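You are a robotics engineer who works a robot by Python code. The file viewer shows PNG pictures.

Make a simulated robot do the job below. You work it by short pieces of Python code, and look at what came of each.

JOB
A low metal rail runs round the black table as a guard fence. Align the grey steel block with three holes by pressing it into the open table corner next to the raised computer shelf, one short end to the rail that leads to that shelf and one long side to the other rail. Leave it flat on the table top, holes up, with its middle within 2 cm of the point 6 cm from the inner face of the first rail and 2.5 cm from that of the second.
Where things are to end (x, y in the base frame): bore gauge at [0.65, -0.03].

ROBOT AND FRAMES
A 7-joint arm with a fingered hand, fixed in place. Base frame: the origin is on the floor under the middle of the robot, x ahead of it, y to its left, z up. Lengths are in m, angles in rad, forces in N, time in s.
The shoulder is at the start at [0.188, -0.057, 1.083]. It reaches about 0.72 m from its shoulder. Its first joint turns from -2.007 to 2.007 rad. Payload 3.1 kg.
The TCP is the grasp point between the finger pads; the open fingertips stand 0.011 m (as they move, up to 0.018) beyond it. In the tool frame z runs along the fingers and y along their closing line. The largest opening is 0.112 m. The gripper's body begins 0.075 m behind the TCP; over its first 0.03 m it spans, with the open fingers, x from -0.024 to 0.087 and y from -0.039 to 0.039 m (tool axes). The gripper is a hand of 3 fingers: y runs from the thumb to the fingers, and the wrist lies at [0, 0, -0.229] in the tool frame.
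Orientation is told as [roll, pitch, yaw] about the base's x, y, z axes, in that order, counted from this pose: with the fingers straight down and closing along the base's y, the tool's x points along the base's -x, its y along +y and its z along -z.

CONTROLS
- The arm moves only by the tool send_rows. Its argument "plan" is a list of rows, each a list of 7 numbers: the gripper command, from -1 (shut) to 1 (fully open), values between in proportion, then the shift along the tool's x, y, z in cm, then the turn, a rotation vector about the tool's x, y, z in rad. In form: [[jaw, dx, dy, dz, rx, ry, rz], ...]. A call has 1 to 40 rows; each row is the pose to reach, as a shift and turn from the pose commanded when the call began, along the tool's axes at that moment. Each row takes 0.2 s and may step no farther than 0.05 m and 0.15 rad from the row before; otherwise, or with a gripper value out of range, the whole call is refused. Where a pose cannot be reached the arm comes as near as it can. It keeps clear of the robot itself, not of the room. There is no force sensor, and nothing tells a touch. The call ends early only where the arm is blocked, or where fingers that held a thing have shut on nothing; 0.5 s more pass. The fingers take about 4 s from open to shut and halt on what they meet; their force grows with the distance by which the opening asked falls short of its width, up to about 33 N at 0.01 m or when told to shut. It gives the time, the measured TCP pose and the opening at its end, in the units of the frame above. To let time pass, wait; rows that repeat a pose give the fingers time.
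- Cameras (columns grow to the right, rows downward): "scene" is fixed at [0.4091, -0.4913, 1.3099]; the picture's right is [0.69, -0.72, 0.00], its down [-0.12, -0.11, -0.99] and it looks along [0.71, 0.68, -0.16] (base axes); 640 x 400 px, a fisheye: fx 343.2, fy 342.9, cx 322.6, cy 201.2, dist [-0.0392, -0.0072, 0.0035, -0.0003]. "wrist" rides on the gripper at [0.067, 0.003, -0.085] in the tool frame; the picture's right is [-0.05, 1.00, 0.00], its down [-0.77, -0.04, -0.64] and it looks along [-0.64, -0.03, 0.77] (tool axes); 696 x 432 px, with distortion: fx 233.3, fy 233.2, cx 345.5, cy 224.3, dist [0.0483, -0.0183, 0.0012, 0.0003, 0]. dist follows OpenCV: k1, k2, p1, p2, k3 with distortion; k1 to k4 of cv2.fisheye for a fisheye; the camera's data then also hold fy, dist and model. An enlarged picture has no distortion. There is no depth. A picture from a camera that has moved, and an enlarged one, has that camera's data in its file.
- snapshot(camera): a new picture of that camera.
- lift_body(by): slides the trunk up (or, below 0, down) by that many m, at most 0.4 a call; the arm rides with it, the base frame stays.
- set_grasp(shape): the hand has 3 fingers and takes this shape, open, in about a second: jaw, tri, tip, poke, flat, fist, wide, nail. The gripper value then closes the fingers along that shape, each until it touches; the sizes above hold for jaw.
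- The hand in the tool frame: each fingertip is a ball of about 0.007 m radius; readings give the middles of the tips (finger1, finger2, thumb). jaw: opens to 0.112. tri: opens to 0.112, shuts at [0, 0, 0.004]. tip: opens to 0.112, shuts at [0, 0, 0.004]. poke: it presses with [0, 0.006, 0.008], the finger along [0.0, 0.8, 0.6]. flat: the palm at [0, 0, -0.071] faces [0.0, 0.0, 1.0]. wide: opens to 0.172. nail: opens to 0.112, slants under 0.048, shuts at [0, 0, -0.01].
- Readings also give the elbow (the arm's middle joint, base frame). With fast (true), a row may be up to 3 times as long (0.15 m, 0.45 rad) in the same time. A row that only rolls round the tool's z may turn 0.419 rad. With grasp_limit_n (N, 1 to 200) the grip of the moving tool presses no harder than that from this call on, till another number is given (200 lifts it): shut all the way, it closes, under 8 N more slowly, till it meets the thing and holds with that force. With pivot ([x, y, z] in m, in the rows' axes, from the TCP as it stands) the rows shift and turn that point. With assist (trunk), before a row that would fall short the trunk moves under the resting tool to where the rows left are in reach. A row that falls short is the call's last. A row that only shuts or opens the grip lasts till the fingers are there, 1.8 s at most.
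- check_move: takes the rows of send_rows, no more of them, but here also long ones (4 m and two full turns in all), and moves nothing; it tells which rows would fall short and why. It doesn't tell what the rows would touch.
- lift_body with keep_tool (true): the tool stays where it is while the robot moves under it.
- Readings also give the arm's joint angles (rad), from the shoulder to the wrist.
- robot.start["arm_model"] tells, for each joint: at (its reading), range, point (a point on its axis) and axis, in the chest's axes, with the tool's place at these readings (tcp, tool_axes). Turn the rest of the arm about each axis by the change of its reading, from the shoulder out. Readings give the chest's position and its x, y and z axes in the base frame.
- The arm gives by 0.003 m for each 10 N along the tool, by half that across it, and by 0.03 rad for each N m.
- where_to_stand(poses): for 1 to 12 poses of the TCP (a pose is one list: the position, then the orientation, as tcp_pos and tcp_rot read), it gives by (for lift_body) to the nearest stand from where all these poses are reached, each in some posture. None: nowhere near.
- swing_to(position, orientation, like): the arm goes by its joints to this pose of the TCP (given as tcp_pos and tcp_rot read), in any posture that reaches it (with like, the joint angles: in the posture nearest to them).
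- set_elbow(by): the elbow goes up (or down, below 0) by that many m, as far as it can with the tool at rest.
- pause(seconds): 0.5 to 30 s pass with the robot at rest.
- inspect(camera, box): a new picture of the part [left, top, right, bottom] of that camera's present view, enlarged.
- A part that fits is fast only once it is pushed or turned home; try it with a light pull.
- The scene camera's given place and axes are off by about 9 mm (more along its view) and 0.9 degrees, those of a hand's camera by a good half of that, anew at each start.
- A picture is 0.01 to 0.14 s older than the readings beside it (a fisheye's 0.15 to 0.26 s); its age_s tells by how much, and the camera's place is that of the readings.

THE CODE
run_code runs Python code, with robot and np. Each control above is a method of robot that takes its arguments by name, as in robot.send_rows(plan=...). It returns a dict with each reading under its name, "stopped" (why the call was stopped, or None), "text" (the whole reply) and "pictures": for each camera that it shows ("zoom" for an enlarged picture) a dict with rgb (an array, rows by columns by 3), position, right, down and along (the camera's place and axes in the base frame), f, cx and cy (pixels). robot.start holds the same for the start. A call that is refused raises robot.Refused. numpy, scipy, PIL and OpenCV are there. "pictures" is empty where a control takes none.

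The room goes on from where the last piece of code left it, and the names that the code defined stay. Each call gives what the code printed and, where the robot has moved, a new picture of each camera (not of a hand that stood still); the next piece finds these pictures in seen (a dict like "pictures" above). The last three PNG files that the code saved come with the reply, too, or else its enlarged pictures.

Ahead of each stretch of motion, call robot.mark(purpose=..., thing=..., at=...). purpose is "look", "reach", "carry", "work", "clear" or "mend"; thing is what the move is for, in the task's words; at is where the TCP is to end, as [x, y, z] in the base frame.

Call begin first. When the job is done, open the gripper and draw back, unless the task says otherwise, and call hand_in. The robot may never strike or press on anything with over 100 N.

Request:
begin()

```text
The code runs in /workdir/runs/start0.
t: 0.0
tcp_pos: [0.5048, -0.0028, 1.0053]
tcp_rot: [0.0, 0.001, 0.0]
gripper_width: 0.1121
shape: jaw
fingertips: [[0.0102, 0.0618, 0.0059], [-0.0099, 0.0621, 0.0054], [0.0, -0.0628, 0.0048]]
joint angles: [0.415, -0.583, 0.321, 1.758, 0.0, 1.063, -1.403]
elbow: [0.2932, -0.0372, 1.3172]
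trunk travel left (down, up): [-0.68, 0.31]
chest position: [0.0007, 0.001, 1.1028]
chest axes: [[1.0, -0.0002, -0.0016], [0.0002, 1.0, -0.0007], [0.0016, 0.0007, 1.0]]
at 0 s; pictures: scene, wrist
```

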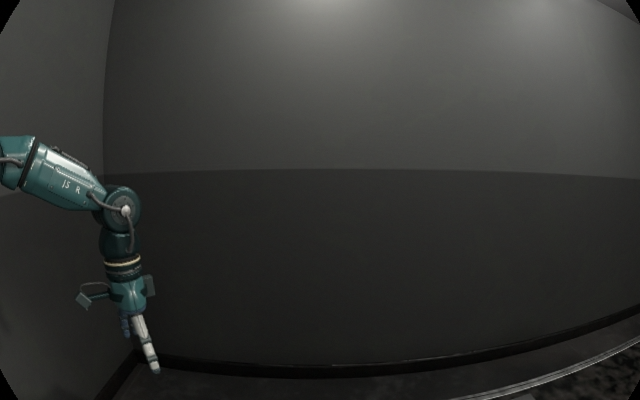

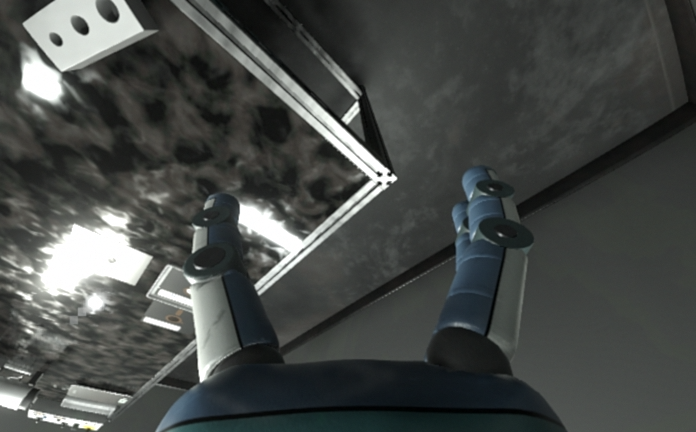

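```python
import json
for k,v in robot.start.items():
    if k=='pictures':
        for c,p in v.items():
            print(c,{a:(b if a!='rgb' else b.shape) for a,b in p.items()})
    else: print(k,v)
from PIL import Image
w=robot.start['pictures']['wrist']
Image.fromarray(w['rgb']).resize((1392,864),Image.LANCZOS).save('w.png')
s=robot.start['pictures']['scene']
Image.fromarray((255*(s['rgb']/255.)**0.6).astype(np.uint8)).resize((1280,800),Image.LANCZOS).save('s.png')
```

```text
stopped None
text t: 0.0
tcp_pos: [0.5048, -0.0028, 1.0053]
tcp_rot: [0.0, 0.001, 0.0]
gripper_width: 0.1121
shape: jaw
fingertips: [[0.0102, 0.0618, 0.0059], [-0.0099, 0.0621, 0.0054], [0.0, -0.0628, 0.0048]]
joint angles: [0.415, -0.583, 0.321, 1.758, 0.0, 1.063, -1.403]
elbow: [0.2932, -0.0372, 1.3172]
trunk travel left (down, up): [-0.68, 0.31]
chest position: [0.0007, 0.001, 1.1028]
chest axes: [[1.0, -0.0002, -0.0016], [0.0002, 1.0, -0.0007], [0.0016, 0.0007, 1.0]]
t 0.0
tcp_pos [0.5048, -0.0028, 1.0053]
tcp_rot [0.0, 0.001, 0.0]
gripper_width 0.1121
shape jaw
fingertips [[0.0102, 0.0618, 0.0059], [-0.0099, 0.0621, 0.0054], [0.0, -0.0628, 0.0048]]
joint angles [0.415, -0.583, 0.321, 1.758, 0.0, 1.063, -1.403]
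elbow [0.2932, -0.0372, 1.3172]
trunk travel left (down, up) [-0.68, 0.31]
chest position [0.0007, 0.001, 1.1028]
chest axes [[1.0, -0.0002, -0.0016], [0.0002, 1.0, -0.0007], [0.0016, 0.0007, 1.0]]
scene {'position': array([ 0.4091, -0.4913,  1.3099]), 'right': array([ 0.6921, -0.7218,  0.    ]), 'down': array([-0.1188, -0.1139, -0.9864]), 'along': array([ 0.712 ,  0.6827, -0.1646]), 'f': 343.2, 'cx': 322.6, 'cy': 201.2, 'fy': 342.9, 'dist': array([-0.0392, -0.0072,  0.0035, -0.0003]), 'model': 'fisheye', 'age_s': 0.209, 'rgb': (400, 640, 3)}
wrist {'position': array([0.4386, 0.0013, 1.0893]), 'right': array([ 4.650e-02,  9.989e-01, -4.000e-04]), 'down': array([ 0.7716, -0.0357,  0.6351]), 'along': array([ 0.6343, -0.0298, -0.7725]), 'f': 233.3, 'cx': 345.5, 'cy': 224.3, 'fy': 233.2, 'dist': array([ 0.0483, -0.0183,  0.0012,  0.0003,  0.    ]), 'model': 'radial', 'age_s': 0.023, 'rgb': (432, 696, 3)}
arm_model {'at': [0.41591, -0.58242, 0.32079, 1.75685, -0.00017, 1.06325, -1.40394], 'range': [[-1.95477, 1.95477], [-2.35619, 2.35619], [-0.31416, 2.70526], [0.03491, 2.56563], [-2.86234, 2.86234], [-2.00713, 2.00713], [-3.00197, 3.00197]], 'point': [[0.0584, -0.0007, -0.0998], [0.1864, -0.0573, -0.0196], [0.1863, -0.0573, 0.0004], [0.2905, -0.0399, 0.2135], [0.3692, -0.0267, 0.2075], [0.5025, -0.0042, 0.1327], [0.5027, -0.0042, 0.0627]], 'axis': [[0.0016, 0.0007, -1.0], [0.0016, 0.0007, -1.0], [-0.1658, 0.9862, 0.0004], [-0.1658, 0.9862, 0.0004], [0.8629, 0.1452, -0.4841], [-0.1658, 0.9862, 0.0003], [0.0022, 0.0007, -1.0]], 'slides': [False, False, False, False, False, False, False], 'tcp': [0.503, -0.0041, -0.096], 'tool_axes': [[-1.0, 0.0002, -0.0022], [0.0002, 1.0, 0.0007], [0.0022, 0.0007, -1.0]]}
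at 0 s; pictures: w.png, s.png
```

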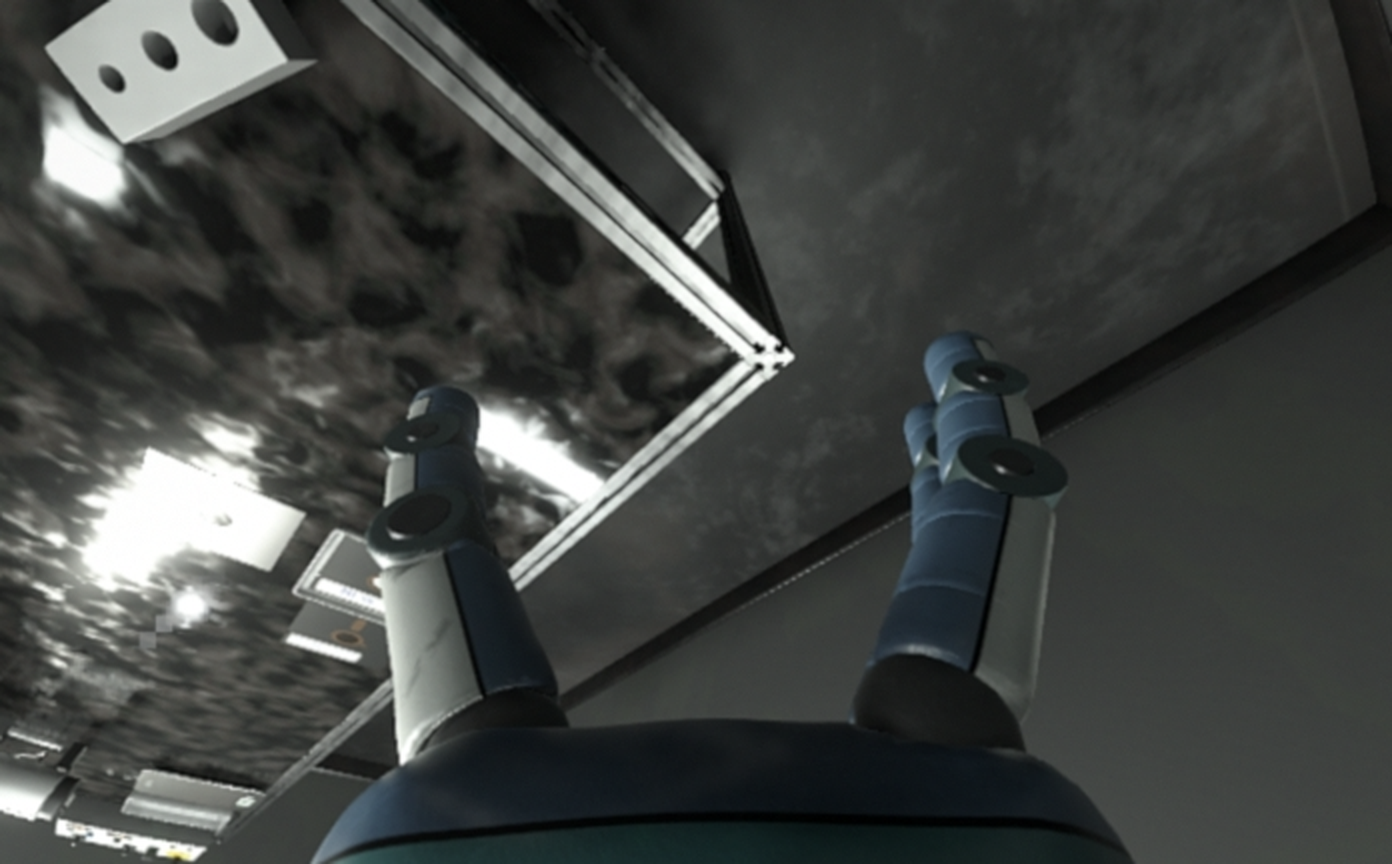

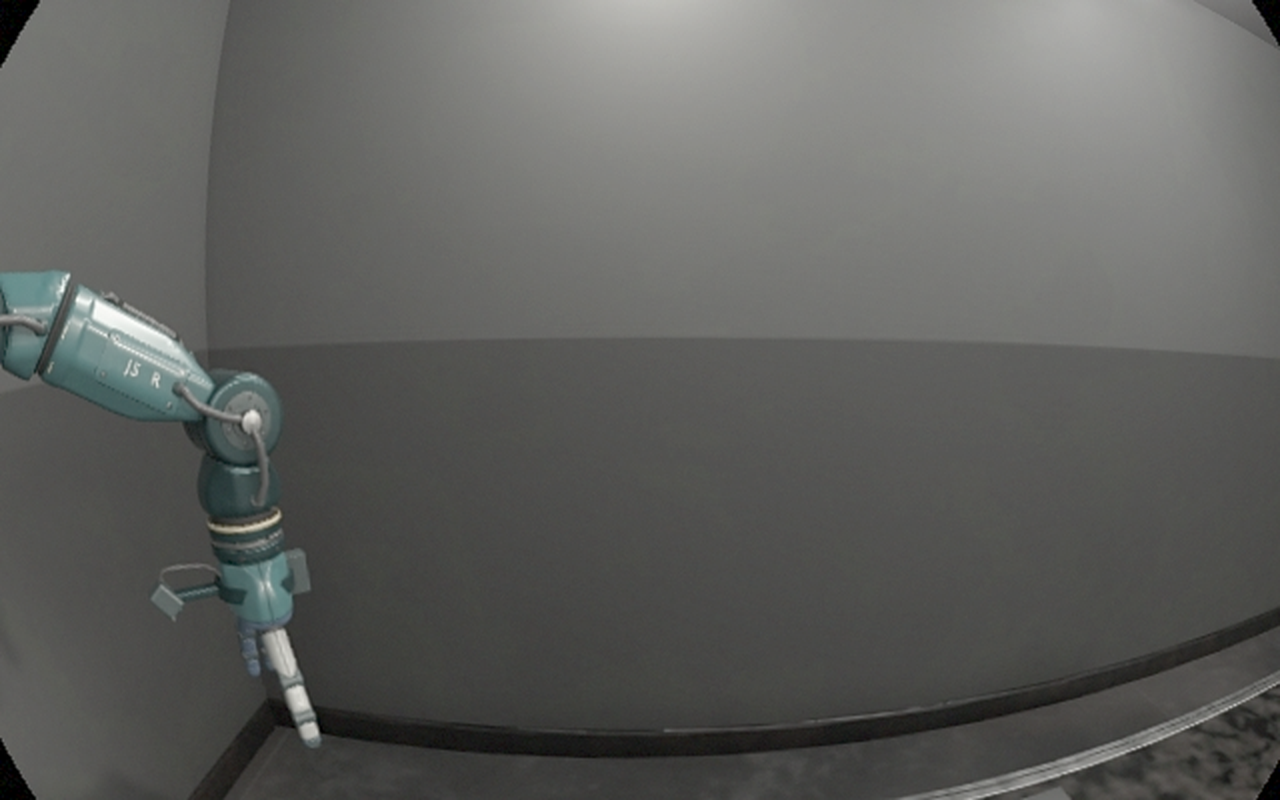

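```python
import cv2
Z={}
def zoom(name,cam,box):
    r=robot.inspect(camera=cam,box=box)
    p=r['pictures']['zoom']; Z[name]=p
    print(name,{a:(b if a!='rgb' else b.shape) for a,b in p.items()})
    Image.fromarray(p['rgb']).save(name+'.png')
    return p
zoom('b0','wrist',[0,0,200,125])
zoom('c0','wrist',[310,120,450,230])
zoom('f0','wrist',[0,240,260,432])
```

```text
b0 {'position': array([0.4386, 0.0013, 1.0893]), 'right': array([ 4.650e-02,  9.989e-01, -4.000e-04]), 'down': array([ 0.7716, -0.0357,  0.6351]), 'along': array([ 0.6343, -0.0298, -0.7725]), 'f': 701.9, 'cx': 1116.9, 'cy': 725.3, 'age_s': 0.023, 'rgb': (434, 696, 3)}
c0 {'position': array([0.4386, 0.0013, 1.0893]), 'right': array([ 4.650e-02,  9.989e-01, -4.000e-04]), 'down': array([ 0.7716, -0.0357,  0.6351]), 'along': array([ 0.6343, -0.0298, -0.7725]), 'f': 927.2, 'cx': 212.7, 'cy': 411.4, 'age_s': 0.023, 'rgb': (434, 696, 3)}
f0 {'position': array([0.4386, 0.0013, 1.0893]), 'right': array([ 4.650e-02,  9.989e-01, -4.000e-04]), 'down': array([ 0.7716, -0.0357,  0.6351]), 'along': array([ 0.6343, -0.0298, -0.7725]), 'f': 510.8, 'cx': 828.6, 'cy': -32.4, 'age_s': 0.023, 'rgb': (434, 696, 3)}
at 0 s; pictures: b0.png, c0.png, f0.png
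```

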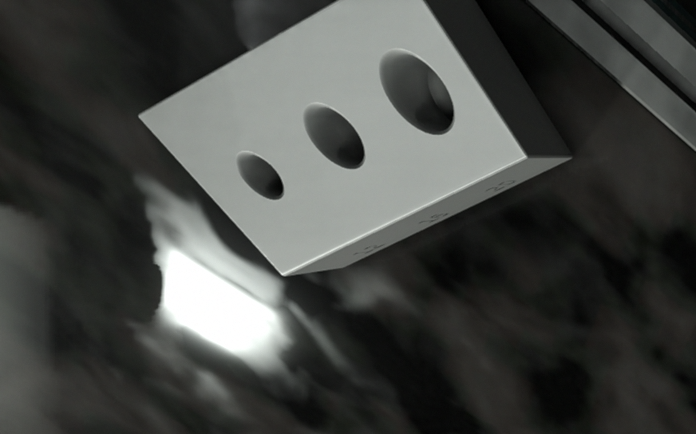

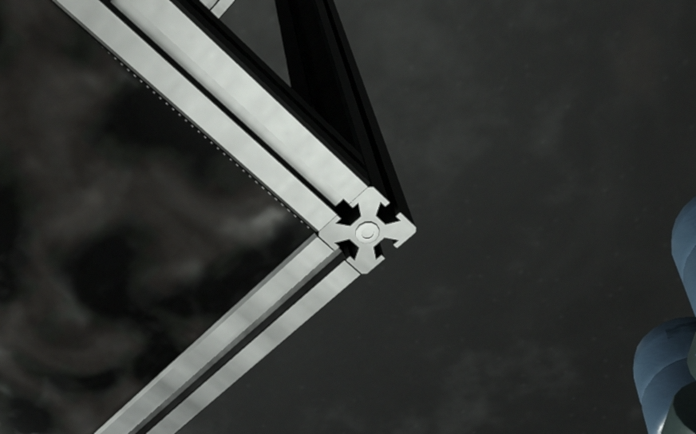

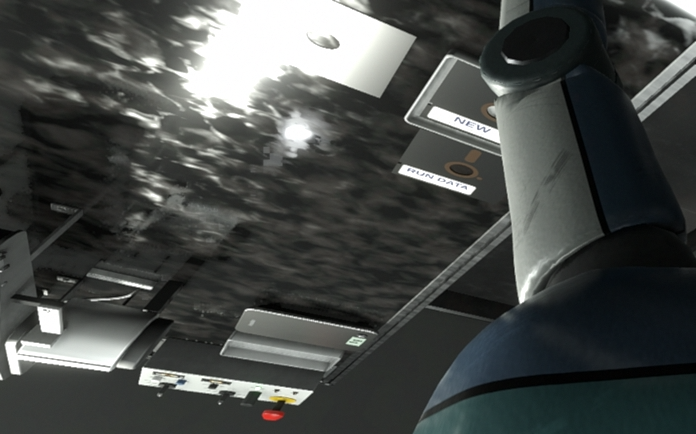

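```python
def ray(p,u,v):
    if 'dist' in p:
        K=np.array([[p['f'],0,p['cx']],[0,p.get('fy',p['f']),p['cy']],[0,0,1.]])
        pt=np.array([[[u,v]]],float)
        if p['model']=='fisheye': q=cv2.fisheye.undistortPoints(pt,K,np.array(p['dist'],float))[0,0]
        else: q=cv2.undistortPointsIter(pt,K,np.array(p['dist'],float),None,None,(3,100,1e-9))[0,0]
    else: q=[(u-p['cx'])/p['f'],(v-p['cy'])/p['f']]
    d=p['along']+q[0]*p['right']+q[1]*p['down']
    return d/np.linalg.norm(d)
def onz(p,u,v,z):
    d=ray(p,u,v); return p['position']+d*(z-p['position'][2])/d[2]
def proj(p,X):
    X=np.atleast_2d(X)-p['position']
    c=np.stack([X@p['right'],X@p['down'],X@p['along']],1)
    if 'dist' in p:
        K=np.array([[p['f'],0,p['cx']],[0,p.get('fy',p['f']),p['cy']],[0,0,1.]])
        if p['model']=='fisheye': return cv2.fisheye.projectPoints(c[None],np.zeros(3),np.zeros(3),K,np.array(p['dist'],float))[0][0]
        return cv2.projectPoints(c,np.zeros(3),np.zeros(3),K,np.array(p['dist'],float))[0][:,0]
    return np.stack([p['cx']+p['f']*c[:,0]/c[:,2],p['cy']+p['f']*c[:,1]/c[:,2]],1)
zoom('s1','scene',[440,290,640,400])
zoom('s2','scene',[470,350,570,400])
zoom('t0','wrist',[100,0,400,190])
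for z in (0.75,0.8,0.85,0.9):
    print(z,'corner',onz(Z['c0'],318,233,z).round(3),'blk',[onz(Z['b0'],*q,z).round(3)[:2] for q in [(139,116),(283,275),(527,156)]])
```

```text
s1 {'position': array([ 0.4091, -0.4913,  1.3099]), 'right': array([ 0.6921, -0.7218,  0.    ]), 'down': array([-0.1188, -0.1139, -0.9864]), 'along': array([ 0.712 ,  0.6827, -0.1646]), 'f': 342.9, 'cx': -95.6, 'cy': -95.6, 'age_s': 0.209, 'rgb': (640, 640, 3)}
s2 {'position': array([ 0.4091, -0.4913,  1.3099]), 'right': array([ 0.6921, -0.7218,  0.    ]), 'down': array([-0.1188, -0.1139, -0.9864]), 'along': array([ 0.712 ,  0.6827, -0.1646]), 'f': 1034.3, 'cx': -520.0, 'cy': -409.4, 'age_s': 0.209, 'rgb': (640, 640, 3)}
t0 {'position': array([0.4386, 0.0013, 1.0893]), 'right': array([ 4.650e-02,  9.989e-01, -4.000e-04]), 'down': array([ 0.7716, -0.0357,  0.6351]), 'along': array([ 0.6343, -0.0298, -0.7725]), 'f': 543.1, 'cx': 564.5, 'cy': 512.2, 'age_s': 0.023, 'rgb': (434, 696, 3)}
0.75 corner [0.625 0.036 0.75 ] blk [array([ 0.413, -0.355]), array([ 0.463, -0.342]), array([ 0.431, -0.22 ])]
0.8 corner [0.597 0.031 0.8  ] blk [array([ 0.417, -0.303]), array([ 0.459, -0.291]), array([ 0.432, -0.188])]
0.85 corner [0.57  0.026 0.85 ] blk [array([ 0.42, -0.25]), array([ 0.456, -0.241]), array([ 0.433, -0.155])]
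0.9 corner [0.543 0.02  0.9  ] blk [array([ 0.424, -0.198]), array([ 0.452, -0.19 ]), array([ 0.434, -0.122])]
at 0 s; pictures: s1.png, s2.png, t0.png
```

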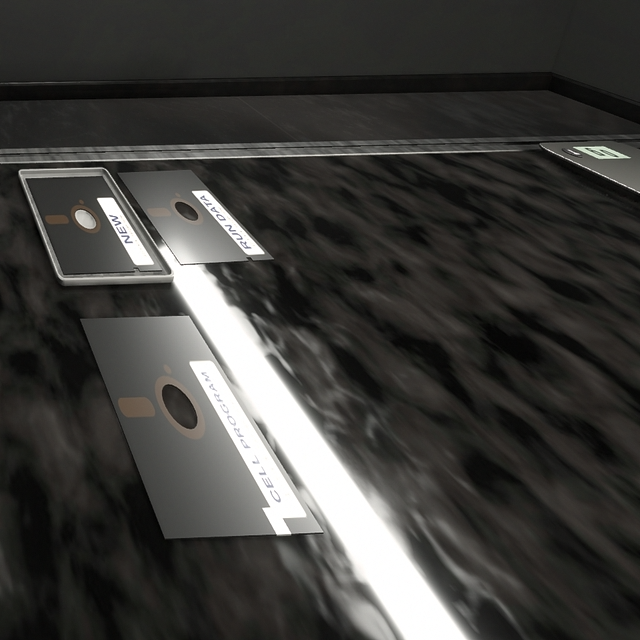

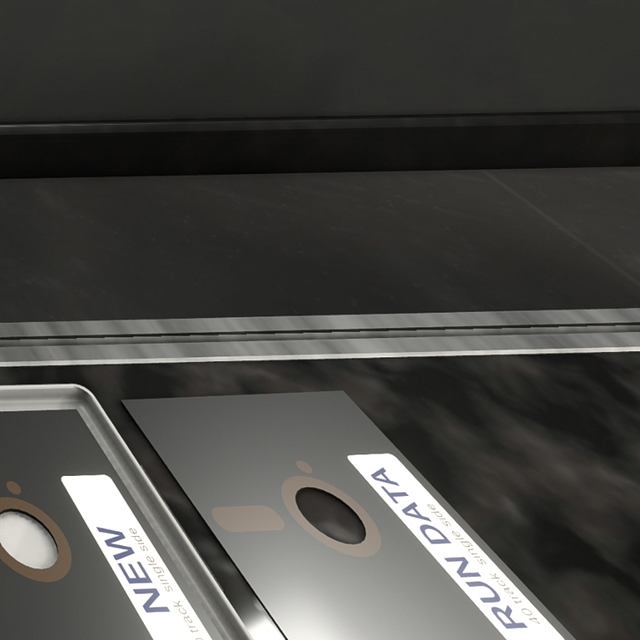

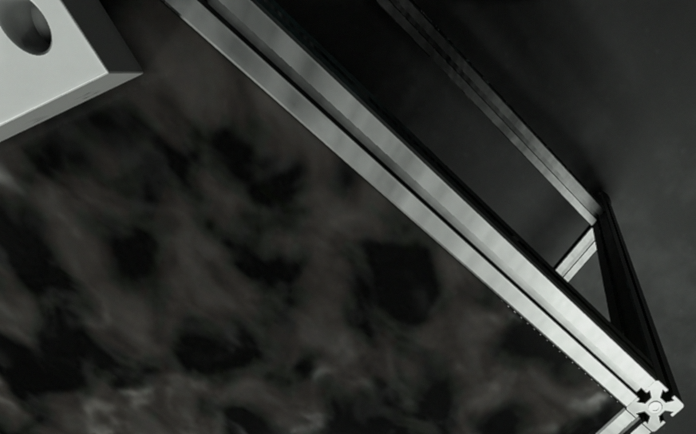

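```python
def tri(obs):
    A=np.zeros((3,3));b=np.zeros(3)
    for p,u,v in obs:
        d=ray(p,u,v);M=np.eye(3)-np.outer(d,d);A+=M;b+=M@p['position']
    X=np.linalg.solve(A,b)
    return X,[float(np.linalg.norm(np.cross(X-p['position'],ray(p,u,v)))) for p,u,v in obs]
for a,b in [((80,318),(417,36)),((189,315),(380,97)),((179,406),(322,40)),((187,211),(461,170))]:
    X,e=tri([(Z['s1'],*a),(Z['f0'],*b)]);print(X.round(4),np.round(e,4))
for z in (0.70,0.72,0.74,0.76):
    P=np.array([onz(Z['s1'],*q,z) for q in [(80,318),(189,315),(323,532),(164,539)]])
    print(z,np.linalg.norm(P-np.roll(P,1,0),axis=1).round(4))
zoom('b1','wrist',[0,0,170,80])
zoom('b2','wrist',[0,0,300,40])
```

```text
[ 0.7909 -0.4187  0.7463] [0.002 0.002]
[ 0.8847 -0.5139  0.7468] [0.0025 0.0025]
[ 0.7897 -0.5132  0.7476] [0.0013 0.0013]
[ 1.0361 -0.4995  0.7489] [0.0024 0.0024]
0.7 [0.1459 0.1456 0.1456 0.146 ]
0.72 [0.1411 0.1408 0.1408 0.1412]
0.74 [0.1363 0.136  0.1361 0.1364]
0.76 [0.1315 0.1313 0.1313 0.1316]
b1 {'position': array([0.4386, 0.0013, 1.0893]), 'right': array([ 4.650e-02,  9.989e-01, -4.000e-04]), 'down': array([ 0.7716, -0.0357,  0.6351]), 'along': array([ 0.6343, -0.0298, -0.7725]), 'f': 815.6, 'cx': 1292.4, 'cy': 884.3, 'age_s': 0.023, 'rgb': (434, 696, 3)}
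b2 {'position': array([0.4386, 0.0013, 1.0893]), 'right': array([ 4.650e-02,  9.989e-01, -4.000e-04]), 'down': array([ 0.7716, -0.0357,  0.6351]), 'along': array([ 0.6343, -0.0298, -0.7725]), 'f': 499.1, 'cx': 791.0, 'cy': 584.7, 'age_s': 0.023, 'rgb': (434, 696, 3)}
at 0 s; pictures: b1.png, b2.png
```

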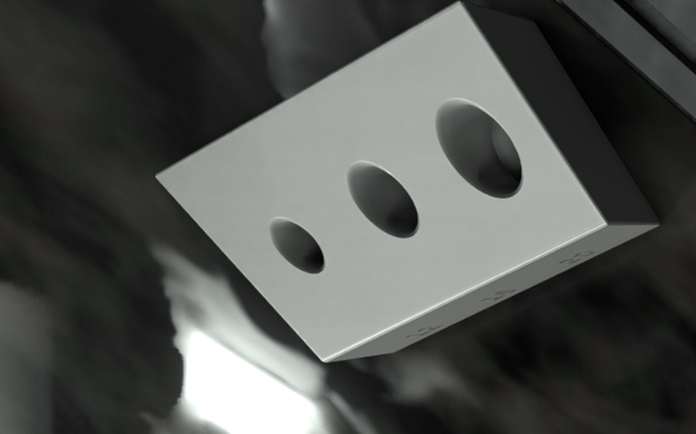

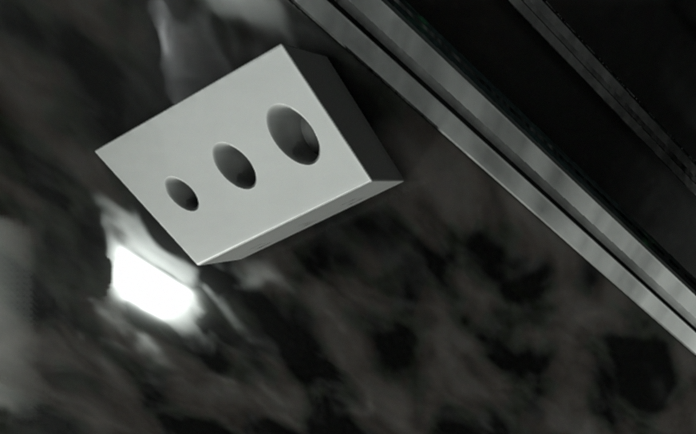

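```python
p=Z['b1']
bot=[onz(p,*q,0.75) for q in [(395,352),(659,223),(533,21)]]
print(np.round(bot,4))
for z in (0.78,0.785,0.79,0.795,0.80):
    P=np.array([onz(p,*q,z) for q in [(155,177),(325,362),(607,225),(461,1)]])
    d=(P[2]-P[1]+P[3]-P[0])
    print(z,P[:,:2].round(4).tolist(),np.linalg.norm(P-np.roll(P,1,0),axis=1).round(4),P.mean(0).round(4),np.degrees(np.arctan2(d[1],d[0])))
p=Z['c0']
for z in (0.75,0.755,0.76,0.77):
    c=onz(p,318,233,z);a=onz(p,53,0,z);b=onz(p,96,433,z)
    post=np.array([onz(p,*q,z) for q in [(317,234),(371,185),(418,229),(364,276)]])
    print(z,c.round(4),np.degrees(np.arctan2(*(a-c)[1::-1])),np.degrees(np.arctan2(*(b-c)[1::-1])),np.linalg.norm(post-np.roll(post,1,0),axis=1).round(4))
zoom('c1','wrist',[350,150,420,205])
zoom('c2','wrist',[240,215,340,300])
```

```text
[[ 0.4613 -0.3148  0.75  ]
 [ 0.4314 -0.2034  0.75  ]
 [ 0.3856 -0.2153  0.75  ]]
0.78 [[0.4153, -0.3242], [0.4609, -0.3114], [0.4317, -0.2009], [0.3859, -0.2126]] [0.1154 0.0474 0.1143 0.0473] [ 0.4235 -0.2623  0.78  ] 104.76761008735961
0.785 [[0.4157, -0.3189], [0.4605, -0.3064], [0.4319, -0.1976], [0.3868, -0.2091]] [0.1136 0.0466 0.1125 0.0465] [ 0.4237 -0.258   0.785 ] 104.76761008735961
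0.79 [[0.416, -0.3136], [0.4602, -0.3013], [0.432, -0.1944], [0.3876, -0.2056]] [0.1117 0.0458 0.1106 0.0458] [ 0.4239 -0.2537  0.79  ] 104.76761008735961
0.795 [[0.4164, -0.3084], [0.4598, -0.2963], [0.4321, -0.1911], [0.3885, -0.2022]] [0.1098 0.0451 0.1088 0.045 ] [ 0.4242 -0.2495  0.795 ] 104.76761008735961
0.8 [[0.4168, -0.3031], [0.4595, -0.2912], [0.4322, -0.1878], [0.3893, -0.1987]] [0.108  0.0443 0.1069 0.0442] [ 0.4244 -0.2452  0.8   ] 104.76761008735961
0.75 [0.6248 0.0356 0.75  ] -135.20224985487064 -45.302770109059026 [0.0291 0.0293 0.0287 0.0297]
0.755 [0.6221 0.0351 0.755 ] -135.20224985487062 -45.30277010905903 [0.0287 0.0289 0.0283 0.0292]
0.76 [0.6194 0.0346 0.76  ] -135.20224985487064 -45.30277010905903 [0.0283 0.0284 0.0279 0.0288]
0.77 [0.6139 0.0336 0.77  ] -135.20224985487064 -45.30277010905901 [0.0274 0.0276 0.027  0.0279]
c1 {'position': array([0.4386, 0.0013, 1.0893]), 'right': array([ 4.650e-02,  9.989e-01, -4.000e-04]), 'down': array([ 0.7716, -0.0357,  0.6351]), 'along': array([ 0.6343, -0.0298, -0.7725]), 'f': 1845.9, 'cx': 36.9, 'cy': 586.0, 'age_s': 0.023, 'rgb': (434, 696, 3)}
c2 {'position': array([0.4386, 0.0013, 1.0893]), 'right': array([ 4.650e-02,  9.989e-01, -4.000e-04]), 'down': array([ 0.7716, -0.0357,  0.6351]), 'along': array([ 0.6343, -0.0298, -0.7725]), 'f': 1197.0, 'cx': 630.2, 'cy': 47.9, 'age_s': 0.023, 'rgb': (434, 696, 3)}
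at 0 s; pictures: c1.png, c2.png
```

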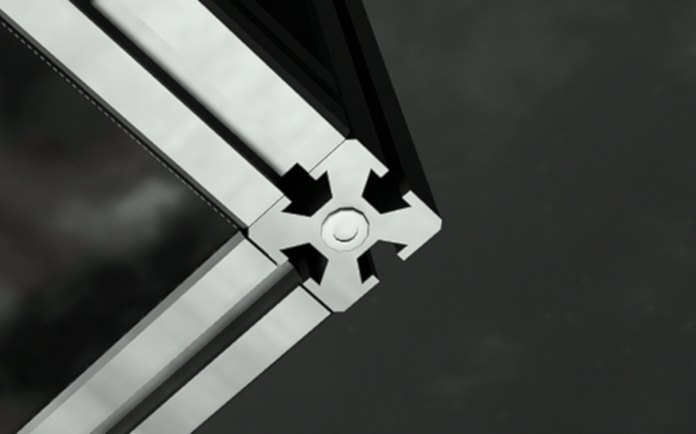

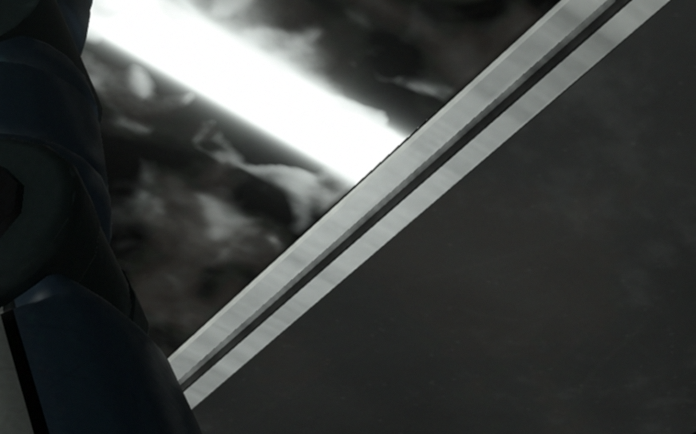

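```python
from scipy.spatial.transform import Rotation as Rot
R0=np.diag([-1.,1,-1])
def Rm(rpy): return Rot.from_euler('xyz',rpy).as_matrix()@R0
zoom('s3','scene',[20,250,300,400])
zoom('s4','scene',[500,372,530,398])
print(robot.where_to_stand(poses=[[0.424,-0.263,0.76,0,0,-1.31],[0.424,-0.263,0.88,0,0,-1.31],[0.65,-0.025,0.76,0,0,-0.79],[0.65,-0.025,0.9,0,0,-0.79]])['text'])
```

```text
s3 {'position': array([ 0.4091, -0.4913,  1.3099]), 'right': array([ 0.6921, -0.7218,  0.    ]), 'down': array([-0.1188, -0.1139, -0.9864]), 'along': array([ 0.712 ,  0.6827, -0.1646]), 'f': 390.4, 'cx': 665.8, 'cy': 72.9, 'age_s': 0.209, 'rgb': (640, 640, 3)}
s4 {'position': array([ 0.4091, -0.4913,  1.3099]), 'right': array([ 0.6921, -0.7218,  0.    ]), 'down': array([-0.1188, -0.1139, -0.9864]), 'along': array([ 0.712 ,  0.6827, -0.1646]), 'f': 2387.5, 'cx': -1462.6, 'cy': -1384.2, 'age_s': 0.209, 'rgb': (640, 640, 3)}
by: None
at 0 s; pictures: scene, wrist, s3.png, s4.png
```

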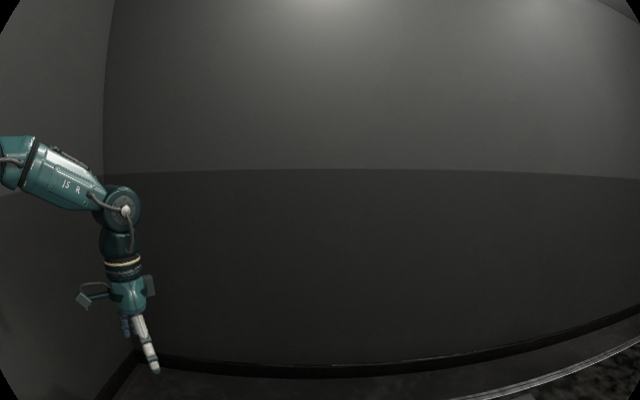

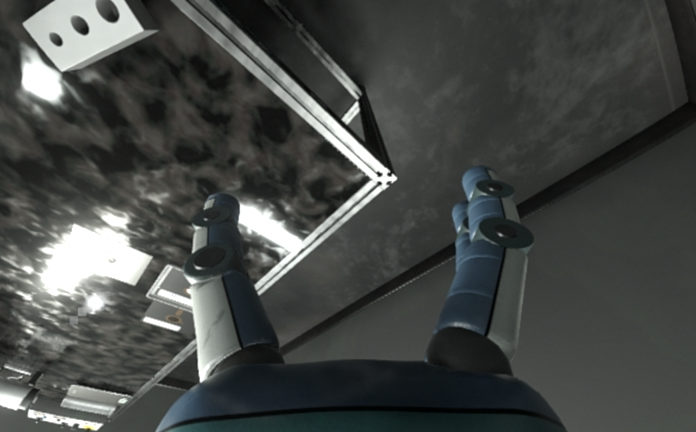

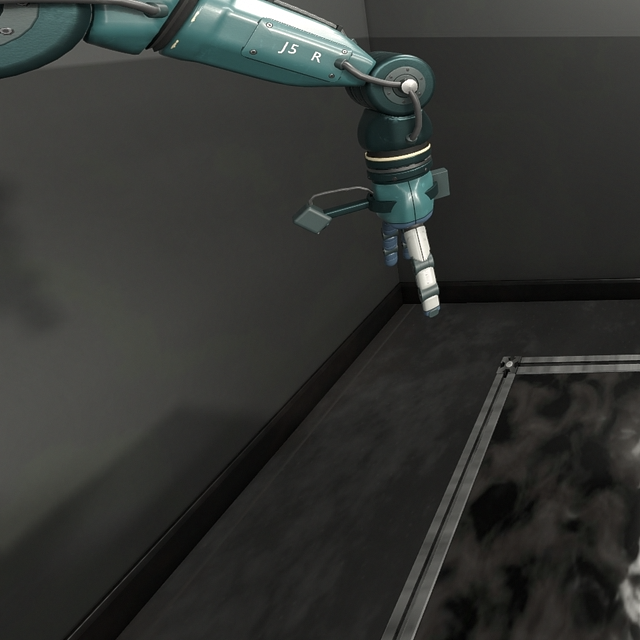

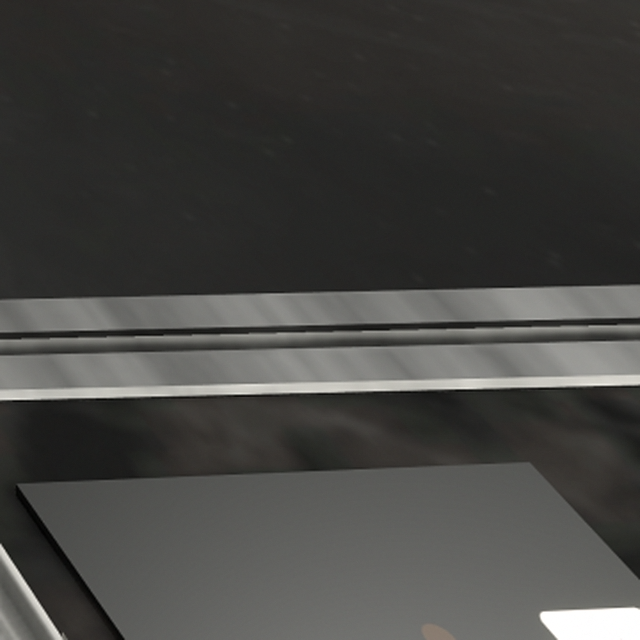

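```python
def enh(p,name,g=0.5,box=None,s=1):
    a=(255*(p['rgb']/255.)**g).astype(np.uint8)
    im=Image.fromarray(a)
    if box: im=im.crop(box)
    im=im.resize((int(im.width*s),int(im.height*s)),Image.LANCZOS); im.save(name)
Image.fromarray(np.clip(Z['s4']['rgb']*3.0,0,255).astype(np.uint8)).save('e1.png')
Image.fromarray(np.clip(Z['s2']['rgb']*3.0,0,255).astype(np.uint8)).save('e2.png')
Image.fromarray(np.clip(Z['c0']['rgb']*3.0,0,255).astype(np.uint8)).save('e3.png')
for P in [[0.424,-0.263,0.76,0,0,-1.31],[0.424,-0.263,0.88,0,0,-1.31],[0.65,-0.025,0.76,0,0,-0.79],[0.65,-0.025,0.9,0,0,-0.79],[0.424,-0.263,0.76,0,0,1.83],[0.65,-0.025,0.76,0,0,2.35]]:
    print(P,robot.where_to_stand(poses=[P])['text'])
def row(jaw,p,R,p0,Rc):
    return [float(jaw),*(100*Rc.T@(np.array(p)-p0)).tolist(),*Rot.from_matrix(Rc.T@R).as_rotvec().tolist()]
p0=np.array(robot.start['tcp_pos']);Rc=Rm(robot.start['tcp_rot'])
rows=[row(1,P[:3],Rm(P[3:]),p0,Rc) for P in [[0.424,-0.263,0.88,0,0,-1.31],[0.424,-0.263,0.76,0,0,-1.31],[0.65,-0.025,0.76,0,0,-0.79],[0.65,-0.025,0.9,0,0,-0.79]]]
print(robot.check_move(plan=rows)['text'])
print(tri([(Z['s3'],509,364),(Z['c1'],345,230)]))
```

```text
[0.424, -0.263, 0.76, 0, 0, -1.31] by: 0.0
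[0.424, -0.263, 0.88, 0, 0, -1.31] by: 0.0
[0.65, -0.025, 0.76, 0, 0, -0.79] by: -0.1
[0.65, -0.025, 0.9, 0, 0, -0.79] by: None
[0.424, -0.263, 0.76, 0, 0, 1.83] by: 0.0
[0.65, -0.025, 0.76, 0, 0, 2.35] by: -0.1
every row is in reach
fingertips at the last pose, as now bent (base frame): [[0.687, 0.025, 0.895], [0.701, 0.011, 0.895], [0.606, -0.07, 0.896]]
(array([0.62178289, 0.05472741, 0.75639228]), [0.0002471630640178179, 0.0002471630640179353])
at 0 s; pictures: scene, wrist, e1.png, e2.png, e3.png
```

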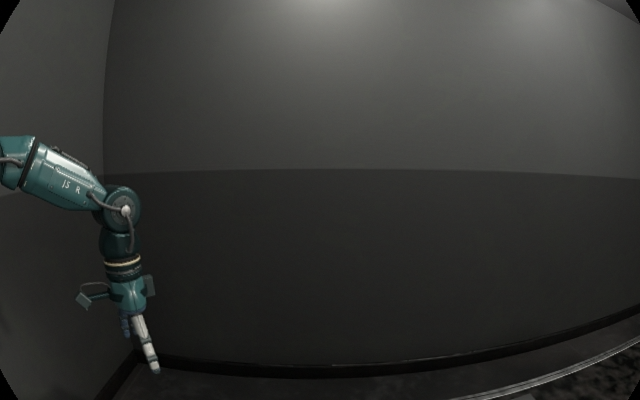

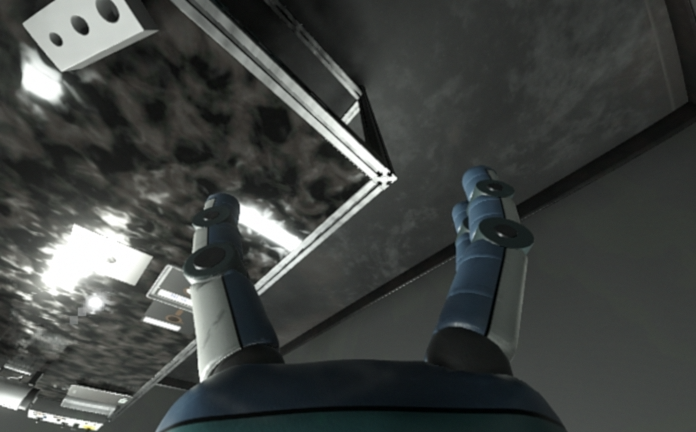

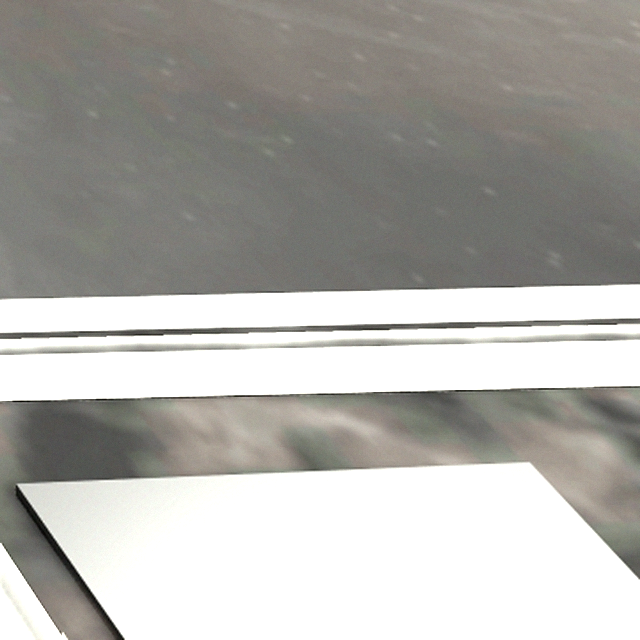

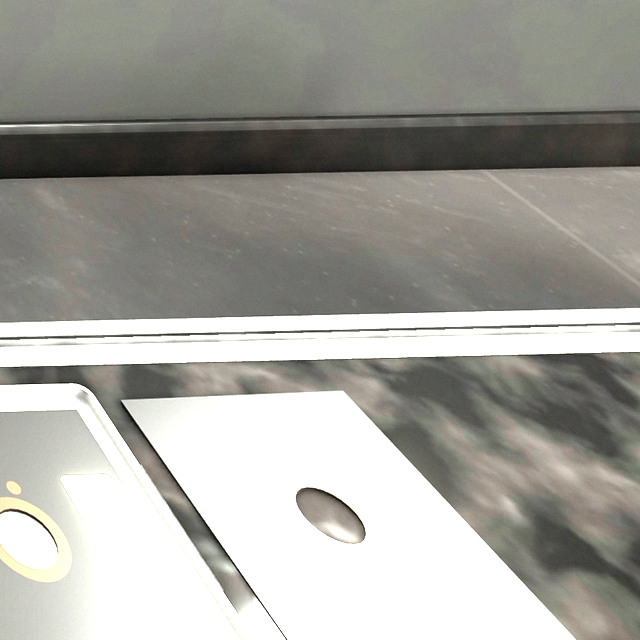

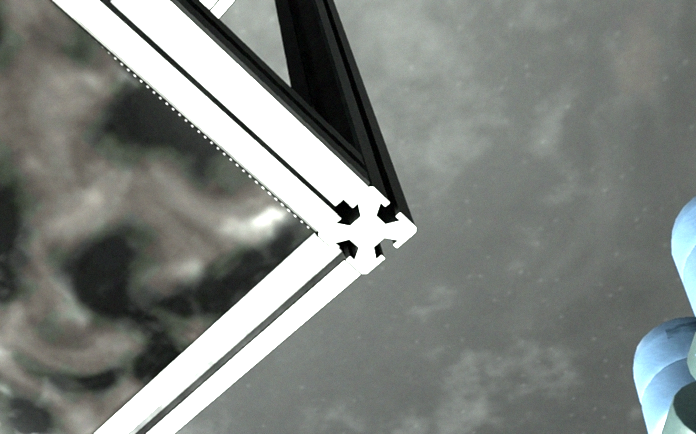

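```python
cmd={'p':np.array(robot.start['tcp_pos']),'R':Rm([0,0,0]),'jaw':1.0}
def jaw_of(w): return w/0.112*2-1
def ease(n):
    t=np.arange(1,n+1)/n; return t*t*(3-2*t)
def send(poses,**kw):
    rows=[row(j,p,R,cmd['p'],cmd['R']) for j,p,R in poses]
    r=robot.send_rows(plan=rows,**kw)
    cmd['jaw'],cmd['p'],cmd['R']=poses[-1][0],np.array(poses[-1][1]),poses[-1][2]
    print(r['text']); return r
def line(p,R,jaw,n):
    rv=Rot.from_matrix(cmd['R'].T@R).as_rotvec()
    return [(cmd['jaw']+(jaw-cmd['jaw'])*s,cmd['p']+(np.array(p)-cmd['p'])*s,cmd['R']@Rot.from_rotvec(rv*s).as_matrix()) for s in ease(n)]
robot.mark(purpose='reach',thing='grey steel block with three holes',at=[0.424,-0.263,0.768])
r=send(line([0.424,-0.26,0.97],Rm([0,0,np.radians(-75.2)]),jaw_of(0.085),14))
P1=r['pictures']
```

```text
t: 3.9
tcp_pos: [0.4236, -0.2591, 0.9718]
tcp_rot: [-0.002, 0.006, -1.309]
gripper_width: 0.0842
shape: jaw
fingertips: [[0.0093, 0.0485, 0.0042], [-0.01, 0.0486, 0.0036], [-0.0002, -0.0497, 0.0032]]
joint angles: [0.763, -0.206, 0.335, 1.901, 0.002, 0.909, -0.82]
elbow: [0.2552, -0.1554, 1.3138]
joints allow a turn about the tool's z of: [4.014, -2.269]
trunk travel left (down, up): [-0.68, 0.31]
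chest position: [0.0006, -0.001, 1.1018]
chest axes: [[1.0, 0.0, -0.0011], [0.0, 1.0, 0.0005], [0.0011, -0.0005, 1.0]]
at 4 s; pictures: scene, wrist
```

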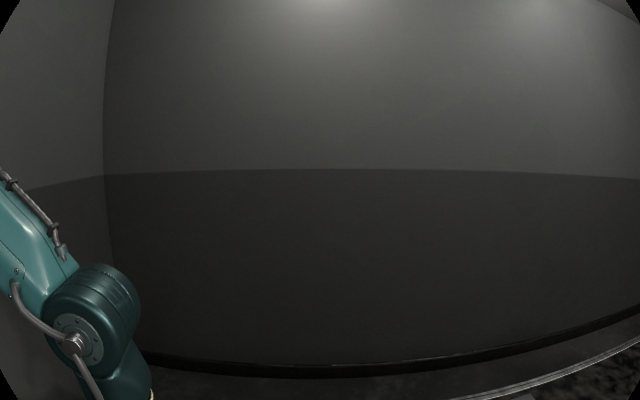

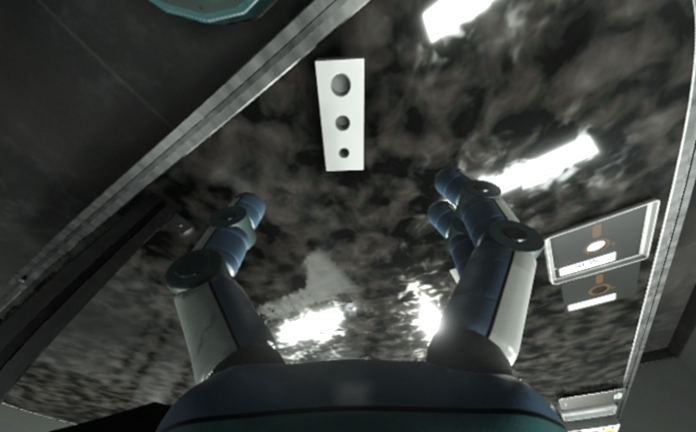

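```python
zoom('b3','wrist',[270,45,410,185])
p=zoom('sh','wrist',[0,170,260,432]); enh(p,'sh.png',0.55)
zoom('r3','wrist',[230,0,380,100])
```

```text
b3 {'position': array([ 0.4101, -0.1929,  1.056 ]), 'right': array([0.9774, 0.2115, 0.    ]), 'down': array([ 0.1639, -0.7575,  0.6319]), 'along': array([ 0.1336, -0.6177, -0.775 ]), 'f': 739.4, 'cx': 365.1, 'cy': 558.1, 'age_s': 0.043, 'rgb': (434, 696, 3)}
sh {'position': array([ 0.4101, -0.1929,  1.056 ]), 'right': array([0.9774, 0.2115, 0.    ]), 'down': array([ 0.1639, -0.7575,  0.6319]), 'along': array([ 0.1336, -0.6177, -0.775 ]), 'f': 379.4, 'cx': 704.8, 'cy': 87.6, 'age_s': 0.043, 'rgb': (434, 696, 3)}
r3 {'position': array([ 0.4101, -0.1929,  1.056 ]), 'right': array([0.9774, 0.2115, 0.    ]), 'down': array([ 0.1639, -0.7575,  0.6319]), 'along': array([ 0.1336, -0.6177, -0.775 ]), 'f': 1048.8, 'cx': 526.4, 'cy': 983.5, 'age_s': 0.043, 'rgb': (434, 696, 3)}
at 4 s; pictures: b3.png, sh.png, r3.png
```

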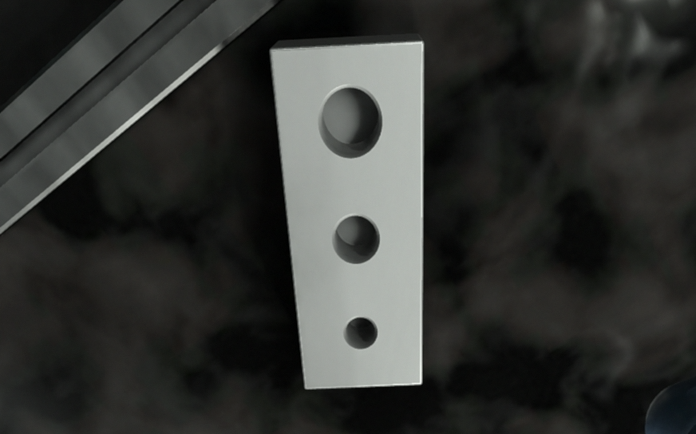

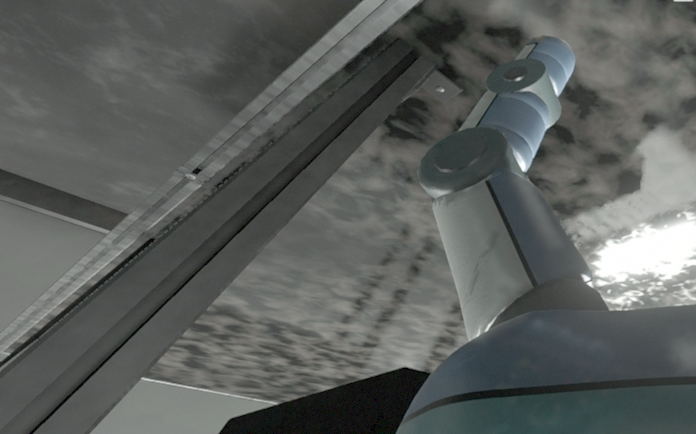

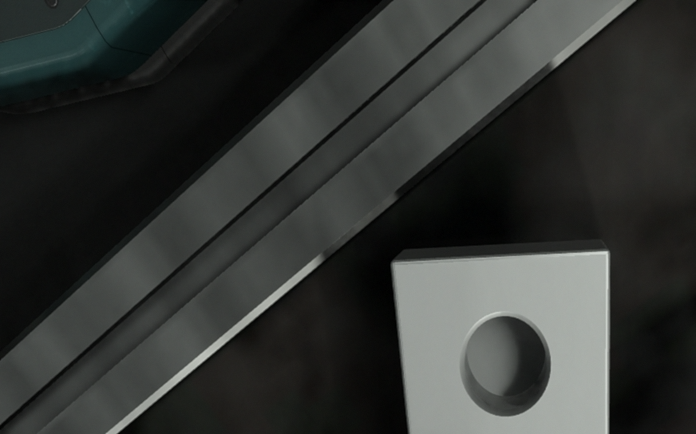

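```python
v1=[(155,177),(325,362),(607,225),(461,1)]
v3=[(304.5,389),(422.5,385),(424,41),(269.5,49)]
T=[]
for a,b in zip(v1,v3):
    X,e=tri([(Z['b1'],*a),(Z['b3'],*b)]);T.append(X);print(X.round(4),np.round(e,4))
T=np.array(T);print(T.mean(0),np.linalg.norm(T-np.roll(T,1,0),axis=1))
for a,b in [((659,223),(603,240)),((533,21),(403,249))]:
    X,e=tri([(Z['b1'],*a),(Z['r3'],*b)]);print('bottom',X.round(4),np.round(e,4))
def rect(p,v,z):
    P=np.array([onz(p,*q,z) for q in v]); d=(P[2]-P[1]+P[3]-P[0])
    print(z,np.linalg.norm(P-np.roll(P,1,0),axis=1).round(4),P.mean(0).round(4),round(np.degrees(np.arctan2(d[1],d[0])),2)); return P
for z in (0.77,0.775,0.78,0.785): rect(Z['b3'],v3,z)
print('post foot',onz(Z['sh'],440,90,0.75),onz(Z['sh'],403,40,0.75))
a=onz(Z['r3'],120,433,0.75);b=onz(Z['r3'],637,0,0.75);print(a,b,np.degrees(np.arctan2(*(b-a)[1::-1])))
```

```text
[ 0.4147 -0.3379  0.767 ] [0.0004 0.0004]
[ 0.4628 -0.3256  0.7664] [0.001 0.001]
[ 0.4323 -0.2096  0.7669] [0.0008 0.0008]
[ 0.3841 -0.2224  0.7658] [0.0006 0.0006]
[ 0.42348674 -0.2739086   0.76652871] [0.11949755 0.04966258 0.11993883 0.04982773]
bottom [ 0.4321 -0.2096  0.7401] [0.001 0.001]
bottom [ 0.3845 -0.2219  0.7397] [0.0006 0.0006]
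0.77 [0.1183 0.0496 0.1186 0.0493] [ 0.424  -0.2731  0.77  ] 104.72
0.775 [0.1162 0.0487 0.1165 0.0485] [ 0.4238 -0.2717  0.775 ] 104.72
0.78 [0.1142 0.0478 0.1144 0.0476] [ 0.4236 -0.2703  0.78  ] 104.72
0.785 [0.1121 0.047  0.1124 0.0467] [ 0.4233 -0.2689  0.785 ] 104.72
post foot [ 0.19279164 -0.49854448  0.75      ] [ 0.17209538 -0.4403797   0.75      ]
[ 0.31853244 -0.27641894  0.75      ] [ 0.42866627 -0.16718134  0.75      ] 44.76592211360182
at 4 s; pictures: none, as the robot has not moved
```

```python
robot.mark(purpose='reach',thing='grey steel block with three holes',at=[0.424,-0.274,0.759])
r=robot.lift_body(by=-0.1);print(r['text'])
cmd['p']=cmd['p']+np.array([0,0,-0.1])
zoom('b4','wrist',[260,40,430,220])
```

```text
t: 5.7
tcp_pos: [0.4222, -0.2581, 0.8714]
tcp_rot: [-0.002, 0.006, -1.309]
gripper_width: 0.0843
shape: jaw
fingertips: [[0.0093, 0.0485, 0.0042], [-0.01, 0.0486, 0.0036], [-0.0002, -0.0497, 0.0032]]
joint angles: [0.775, -0.223, 0.335, 1.899, 0.003, 0.911, -0.817]
elbow: [0.2523, -0.1547, 1.2145]
trunk travel left (down, up): [-0.58, 0.41]
chest position: [0.0001, -0.0002, 1.0037]
chest axes: [[1.0, 0.0, -0.001], [0.0, 1.0, 0.0005], [0.001, -0.0005, 1.0]]
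b4 {'position': array([ 0.4092, -0.1931,  0.9572]), 'right': array([ 0.9771,  0.2129, -0.0019]), 'down': array([ 0.1661, -0.7563,  0.6328]), 'along': array([ 0.1333, -0.6186, -0.7743]), 'f': 574.0, 'cx': 349.3, 'cy': 444.7, 'age_s': 0.04, 'rgb': (434, 696, 3)}
at 6 s; pictures: scene, wrist, b4.png
```

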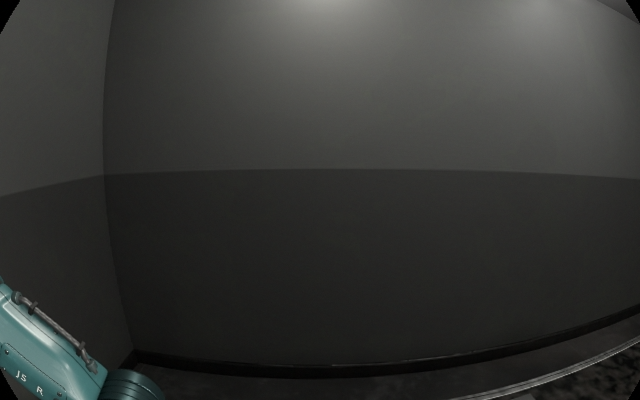

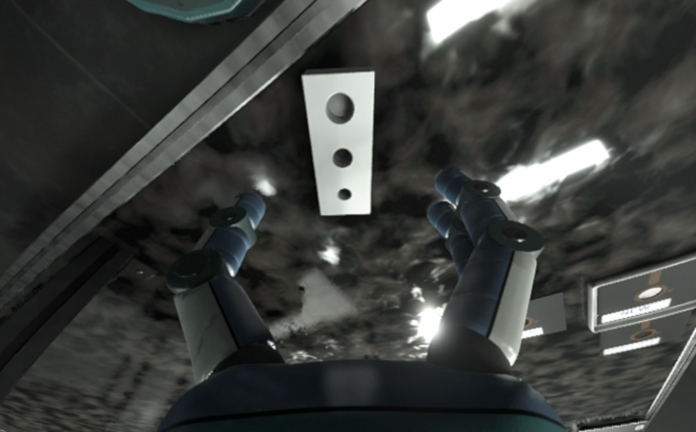

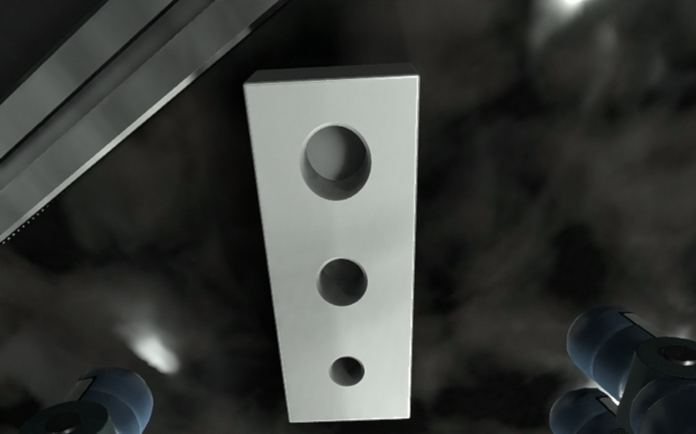

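```python
v4=[(288.5,422.5),(410.5,419),(420,75),(243.5,83)]
for z in (0.764,0.767,0.77): rect(Z['b4'],v4,z)
for a,b,c in zip(v1,v3,v4):
    X,e=tri([(Z['b1'],*a),(Z['b3'],*b),(Z['b4'],*c)]);print(X.round(4),np.round(e,4))
# fingertip check of camera calibration
Rn=Rm(r['tcp_rot']);pn=np.array(r['tcp_pos'])
tips=pn+np.array(r['fingertips'])@Rn.T
p=zoom('ft','wrist',[200,130,520,280])
im=p['rgb'].copy(); im=(255*(im/255.)**0.6).astype(np.uint8)
for t in tips:
    d=t-p['position'];L=np.linalg.norm(d);d/=L;e1=np.cross(d,[0,0,1.]);e1/=np.linalg.norm(e1);e2=np.cross(d,e1)
    C=proj(p,np.array([t+0.007*(np.cos(a)*e1+np.sin(a)*e2) for a in np.linspace(0,6.28,40)]))
    cv2.polylines(im,[C.round().astype(np.int32)],True,(255,0,0),1)
Image.fromarray(im).resize((1392,868)).save('ft.png')
rows=[row(0,P[:3],Rm(P[3:]),cmd['p'],cmd['R']) for P in [[0.424,-0.274,0.757,0,0,-1.31],[0.66,-0.018,0.757,0,0,-0.79],[0.655,-0.024,0.81,0,0,-0.79],[0.62,0.0,0.88,0,0,-0.79]]]
print(robot.check_move(plan=rows)['text'])
print(robot.where_to_stand(poses=[[0.66,-0.018,0.757,0,0,-0.79]])['text'])
```

```text
0.764 [0.1221 0.0513 0.1222 0.0505] [ 0.4242 -0.2757  0.764 ] 104.71
0.767 [0.1202 0.0505 0.1203 0.0498] [ 0.424  -0.2744  0.767 ] 104.71
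0.77 [0.1183 0.0497 0.1184 0.049 ] [ 0.4237 -0.2731  0.77  ] 104.71
[ 0.4147 -0.338   0.7673] [0.0005 0.0004 0.0005]
[ 0.463  -0.3253  0.7673] [0.0014 0.0006 0.0008]
[ 0.4325 -0.2098  0.7668] [0.001  0.0007 0.0004]
[ 0.3842 -0.2226  0.7656] [0.0008 0.0005 0.0003]
ft {'position': array([ 0.4092, -0.1931,  0.9572]), 'right': array([ 0.9771,  0.2129, -0.0019]), 'down': array([ 0.1661, -0.7563,  0.6328]), 'along': array([ 0.1333, -0.6186, -0.7743]), 'f': 516.8, 'cx': 317.4, 'cy': 259.4, 'age_s': 0.04, 'rgb': (434, 696, 3)}
every row is in reach
fingertips at the last pose, as now bent (base frame): [[0.647, 0.042, 0.877], [0.661, 0.028, 0.877], [0.584, -0.035, 0.878]]
by: None
at 6 s; pictures: scene, wrist, ft.png
```

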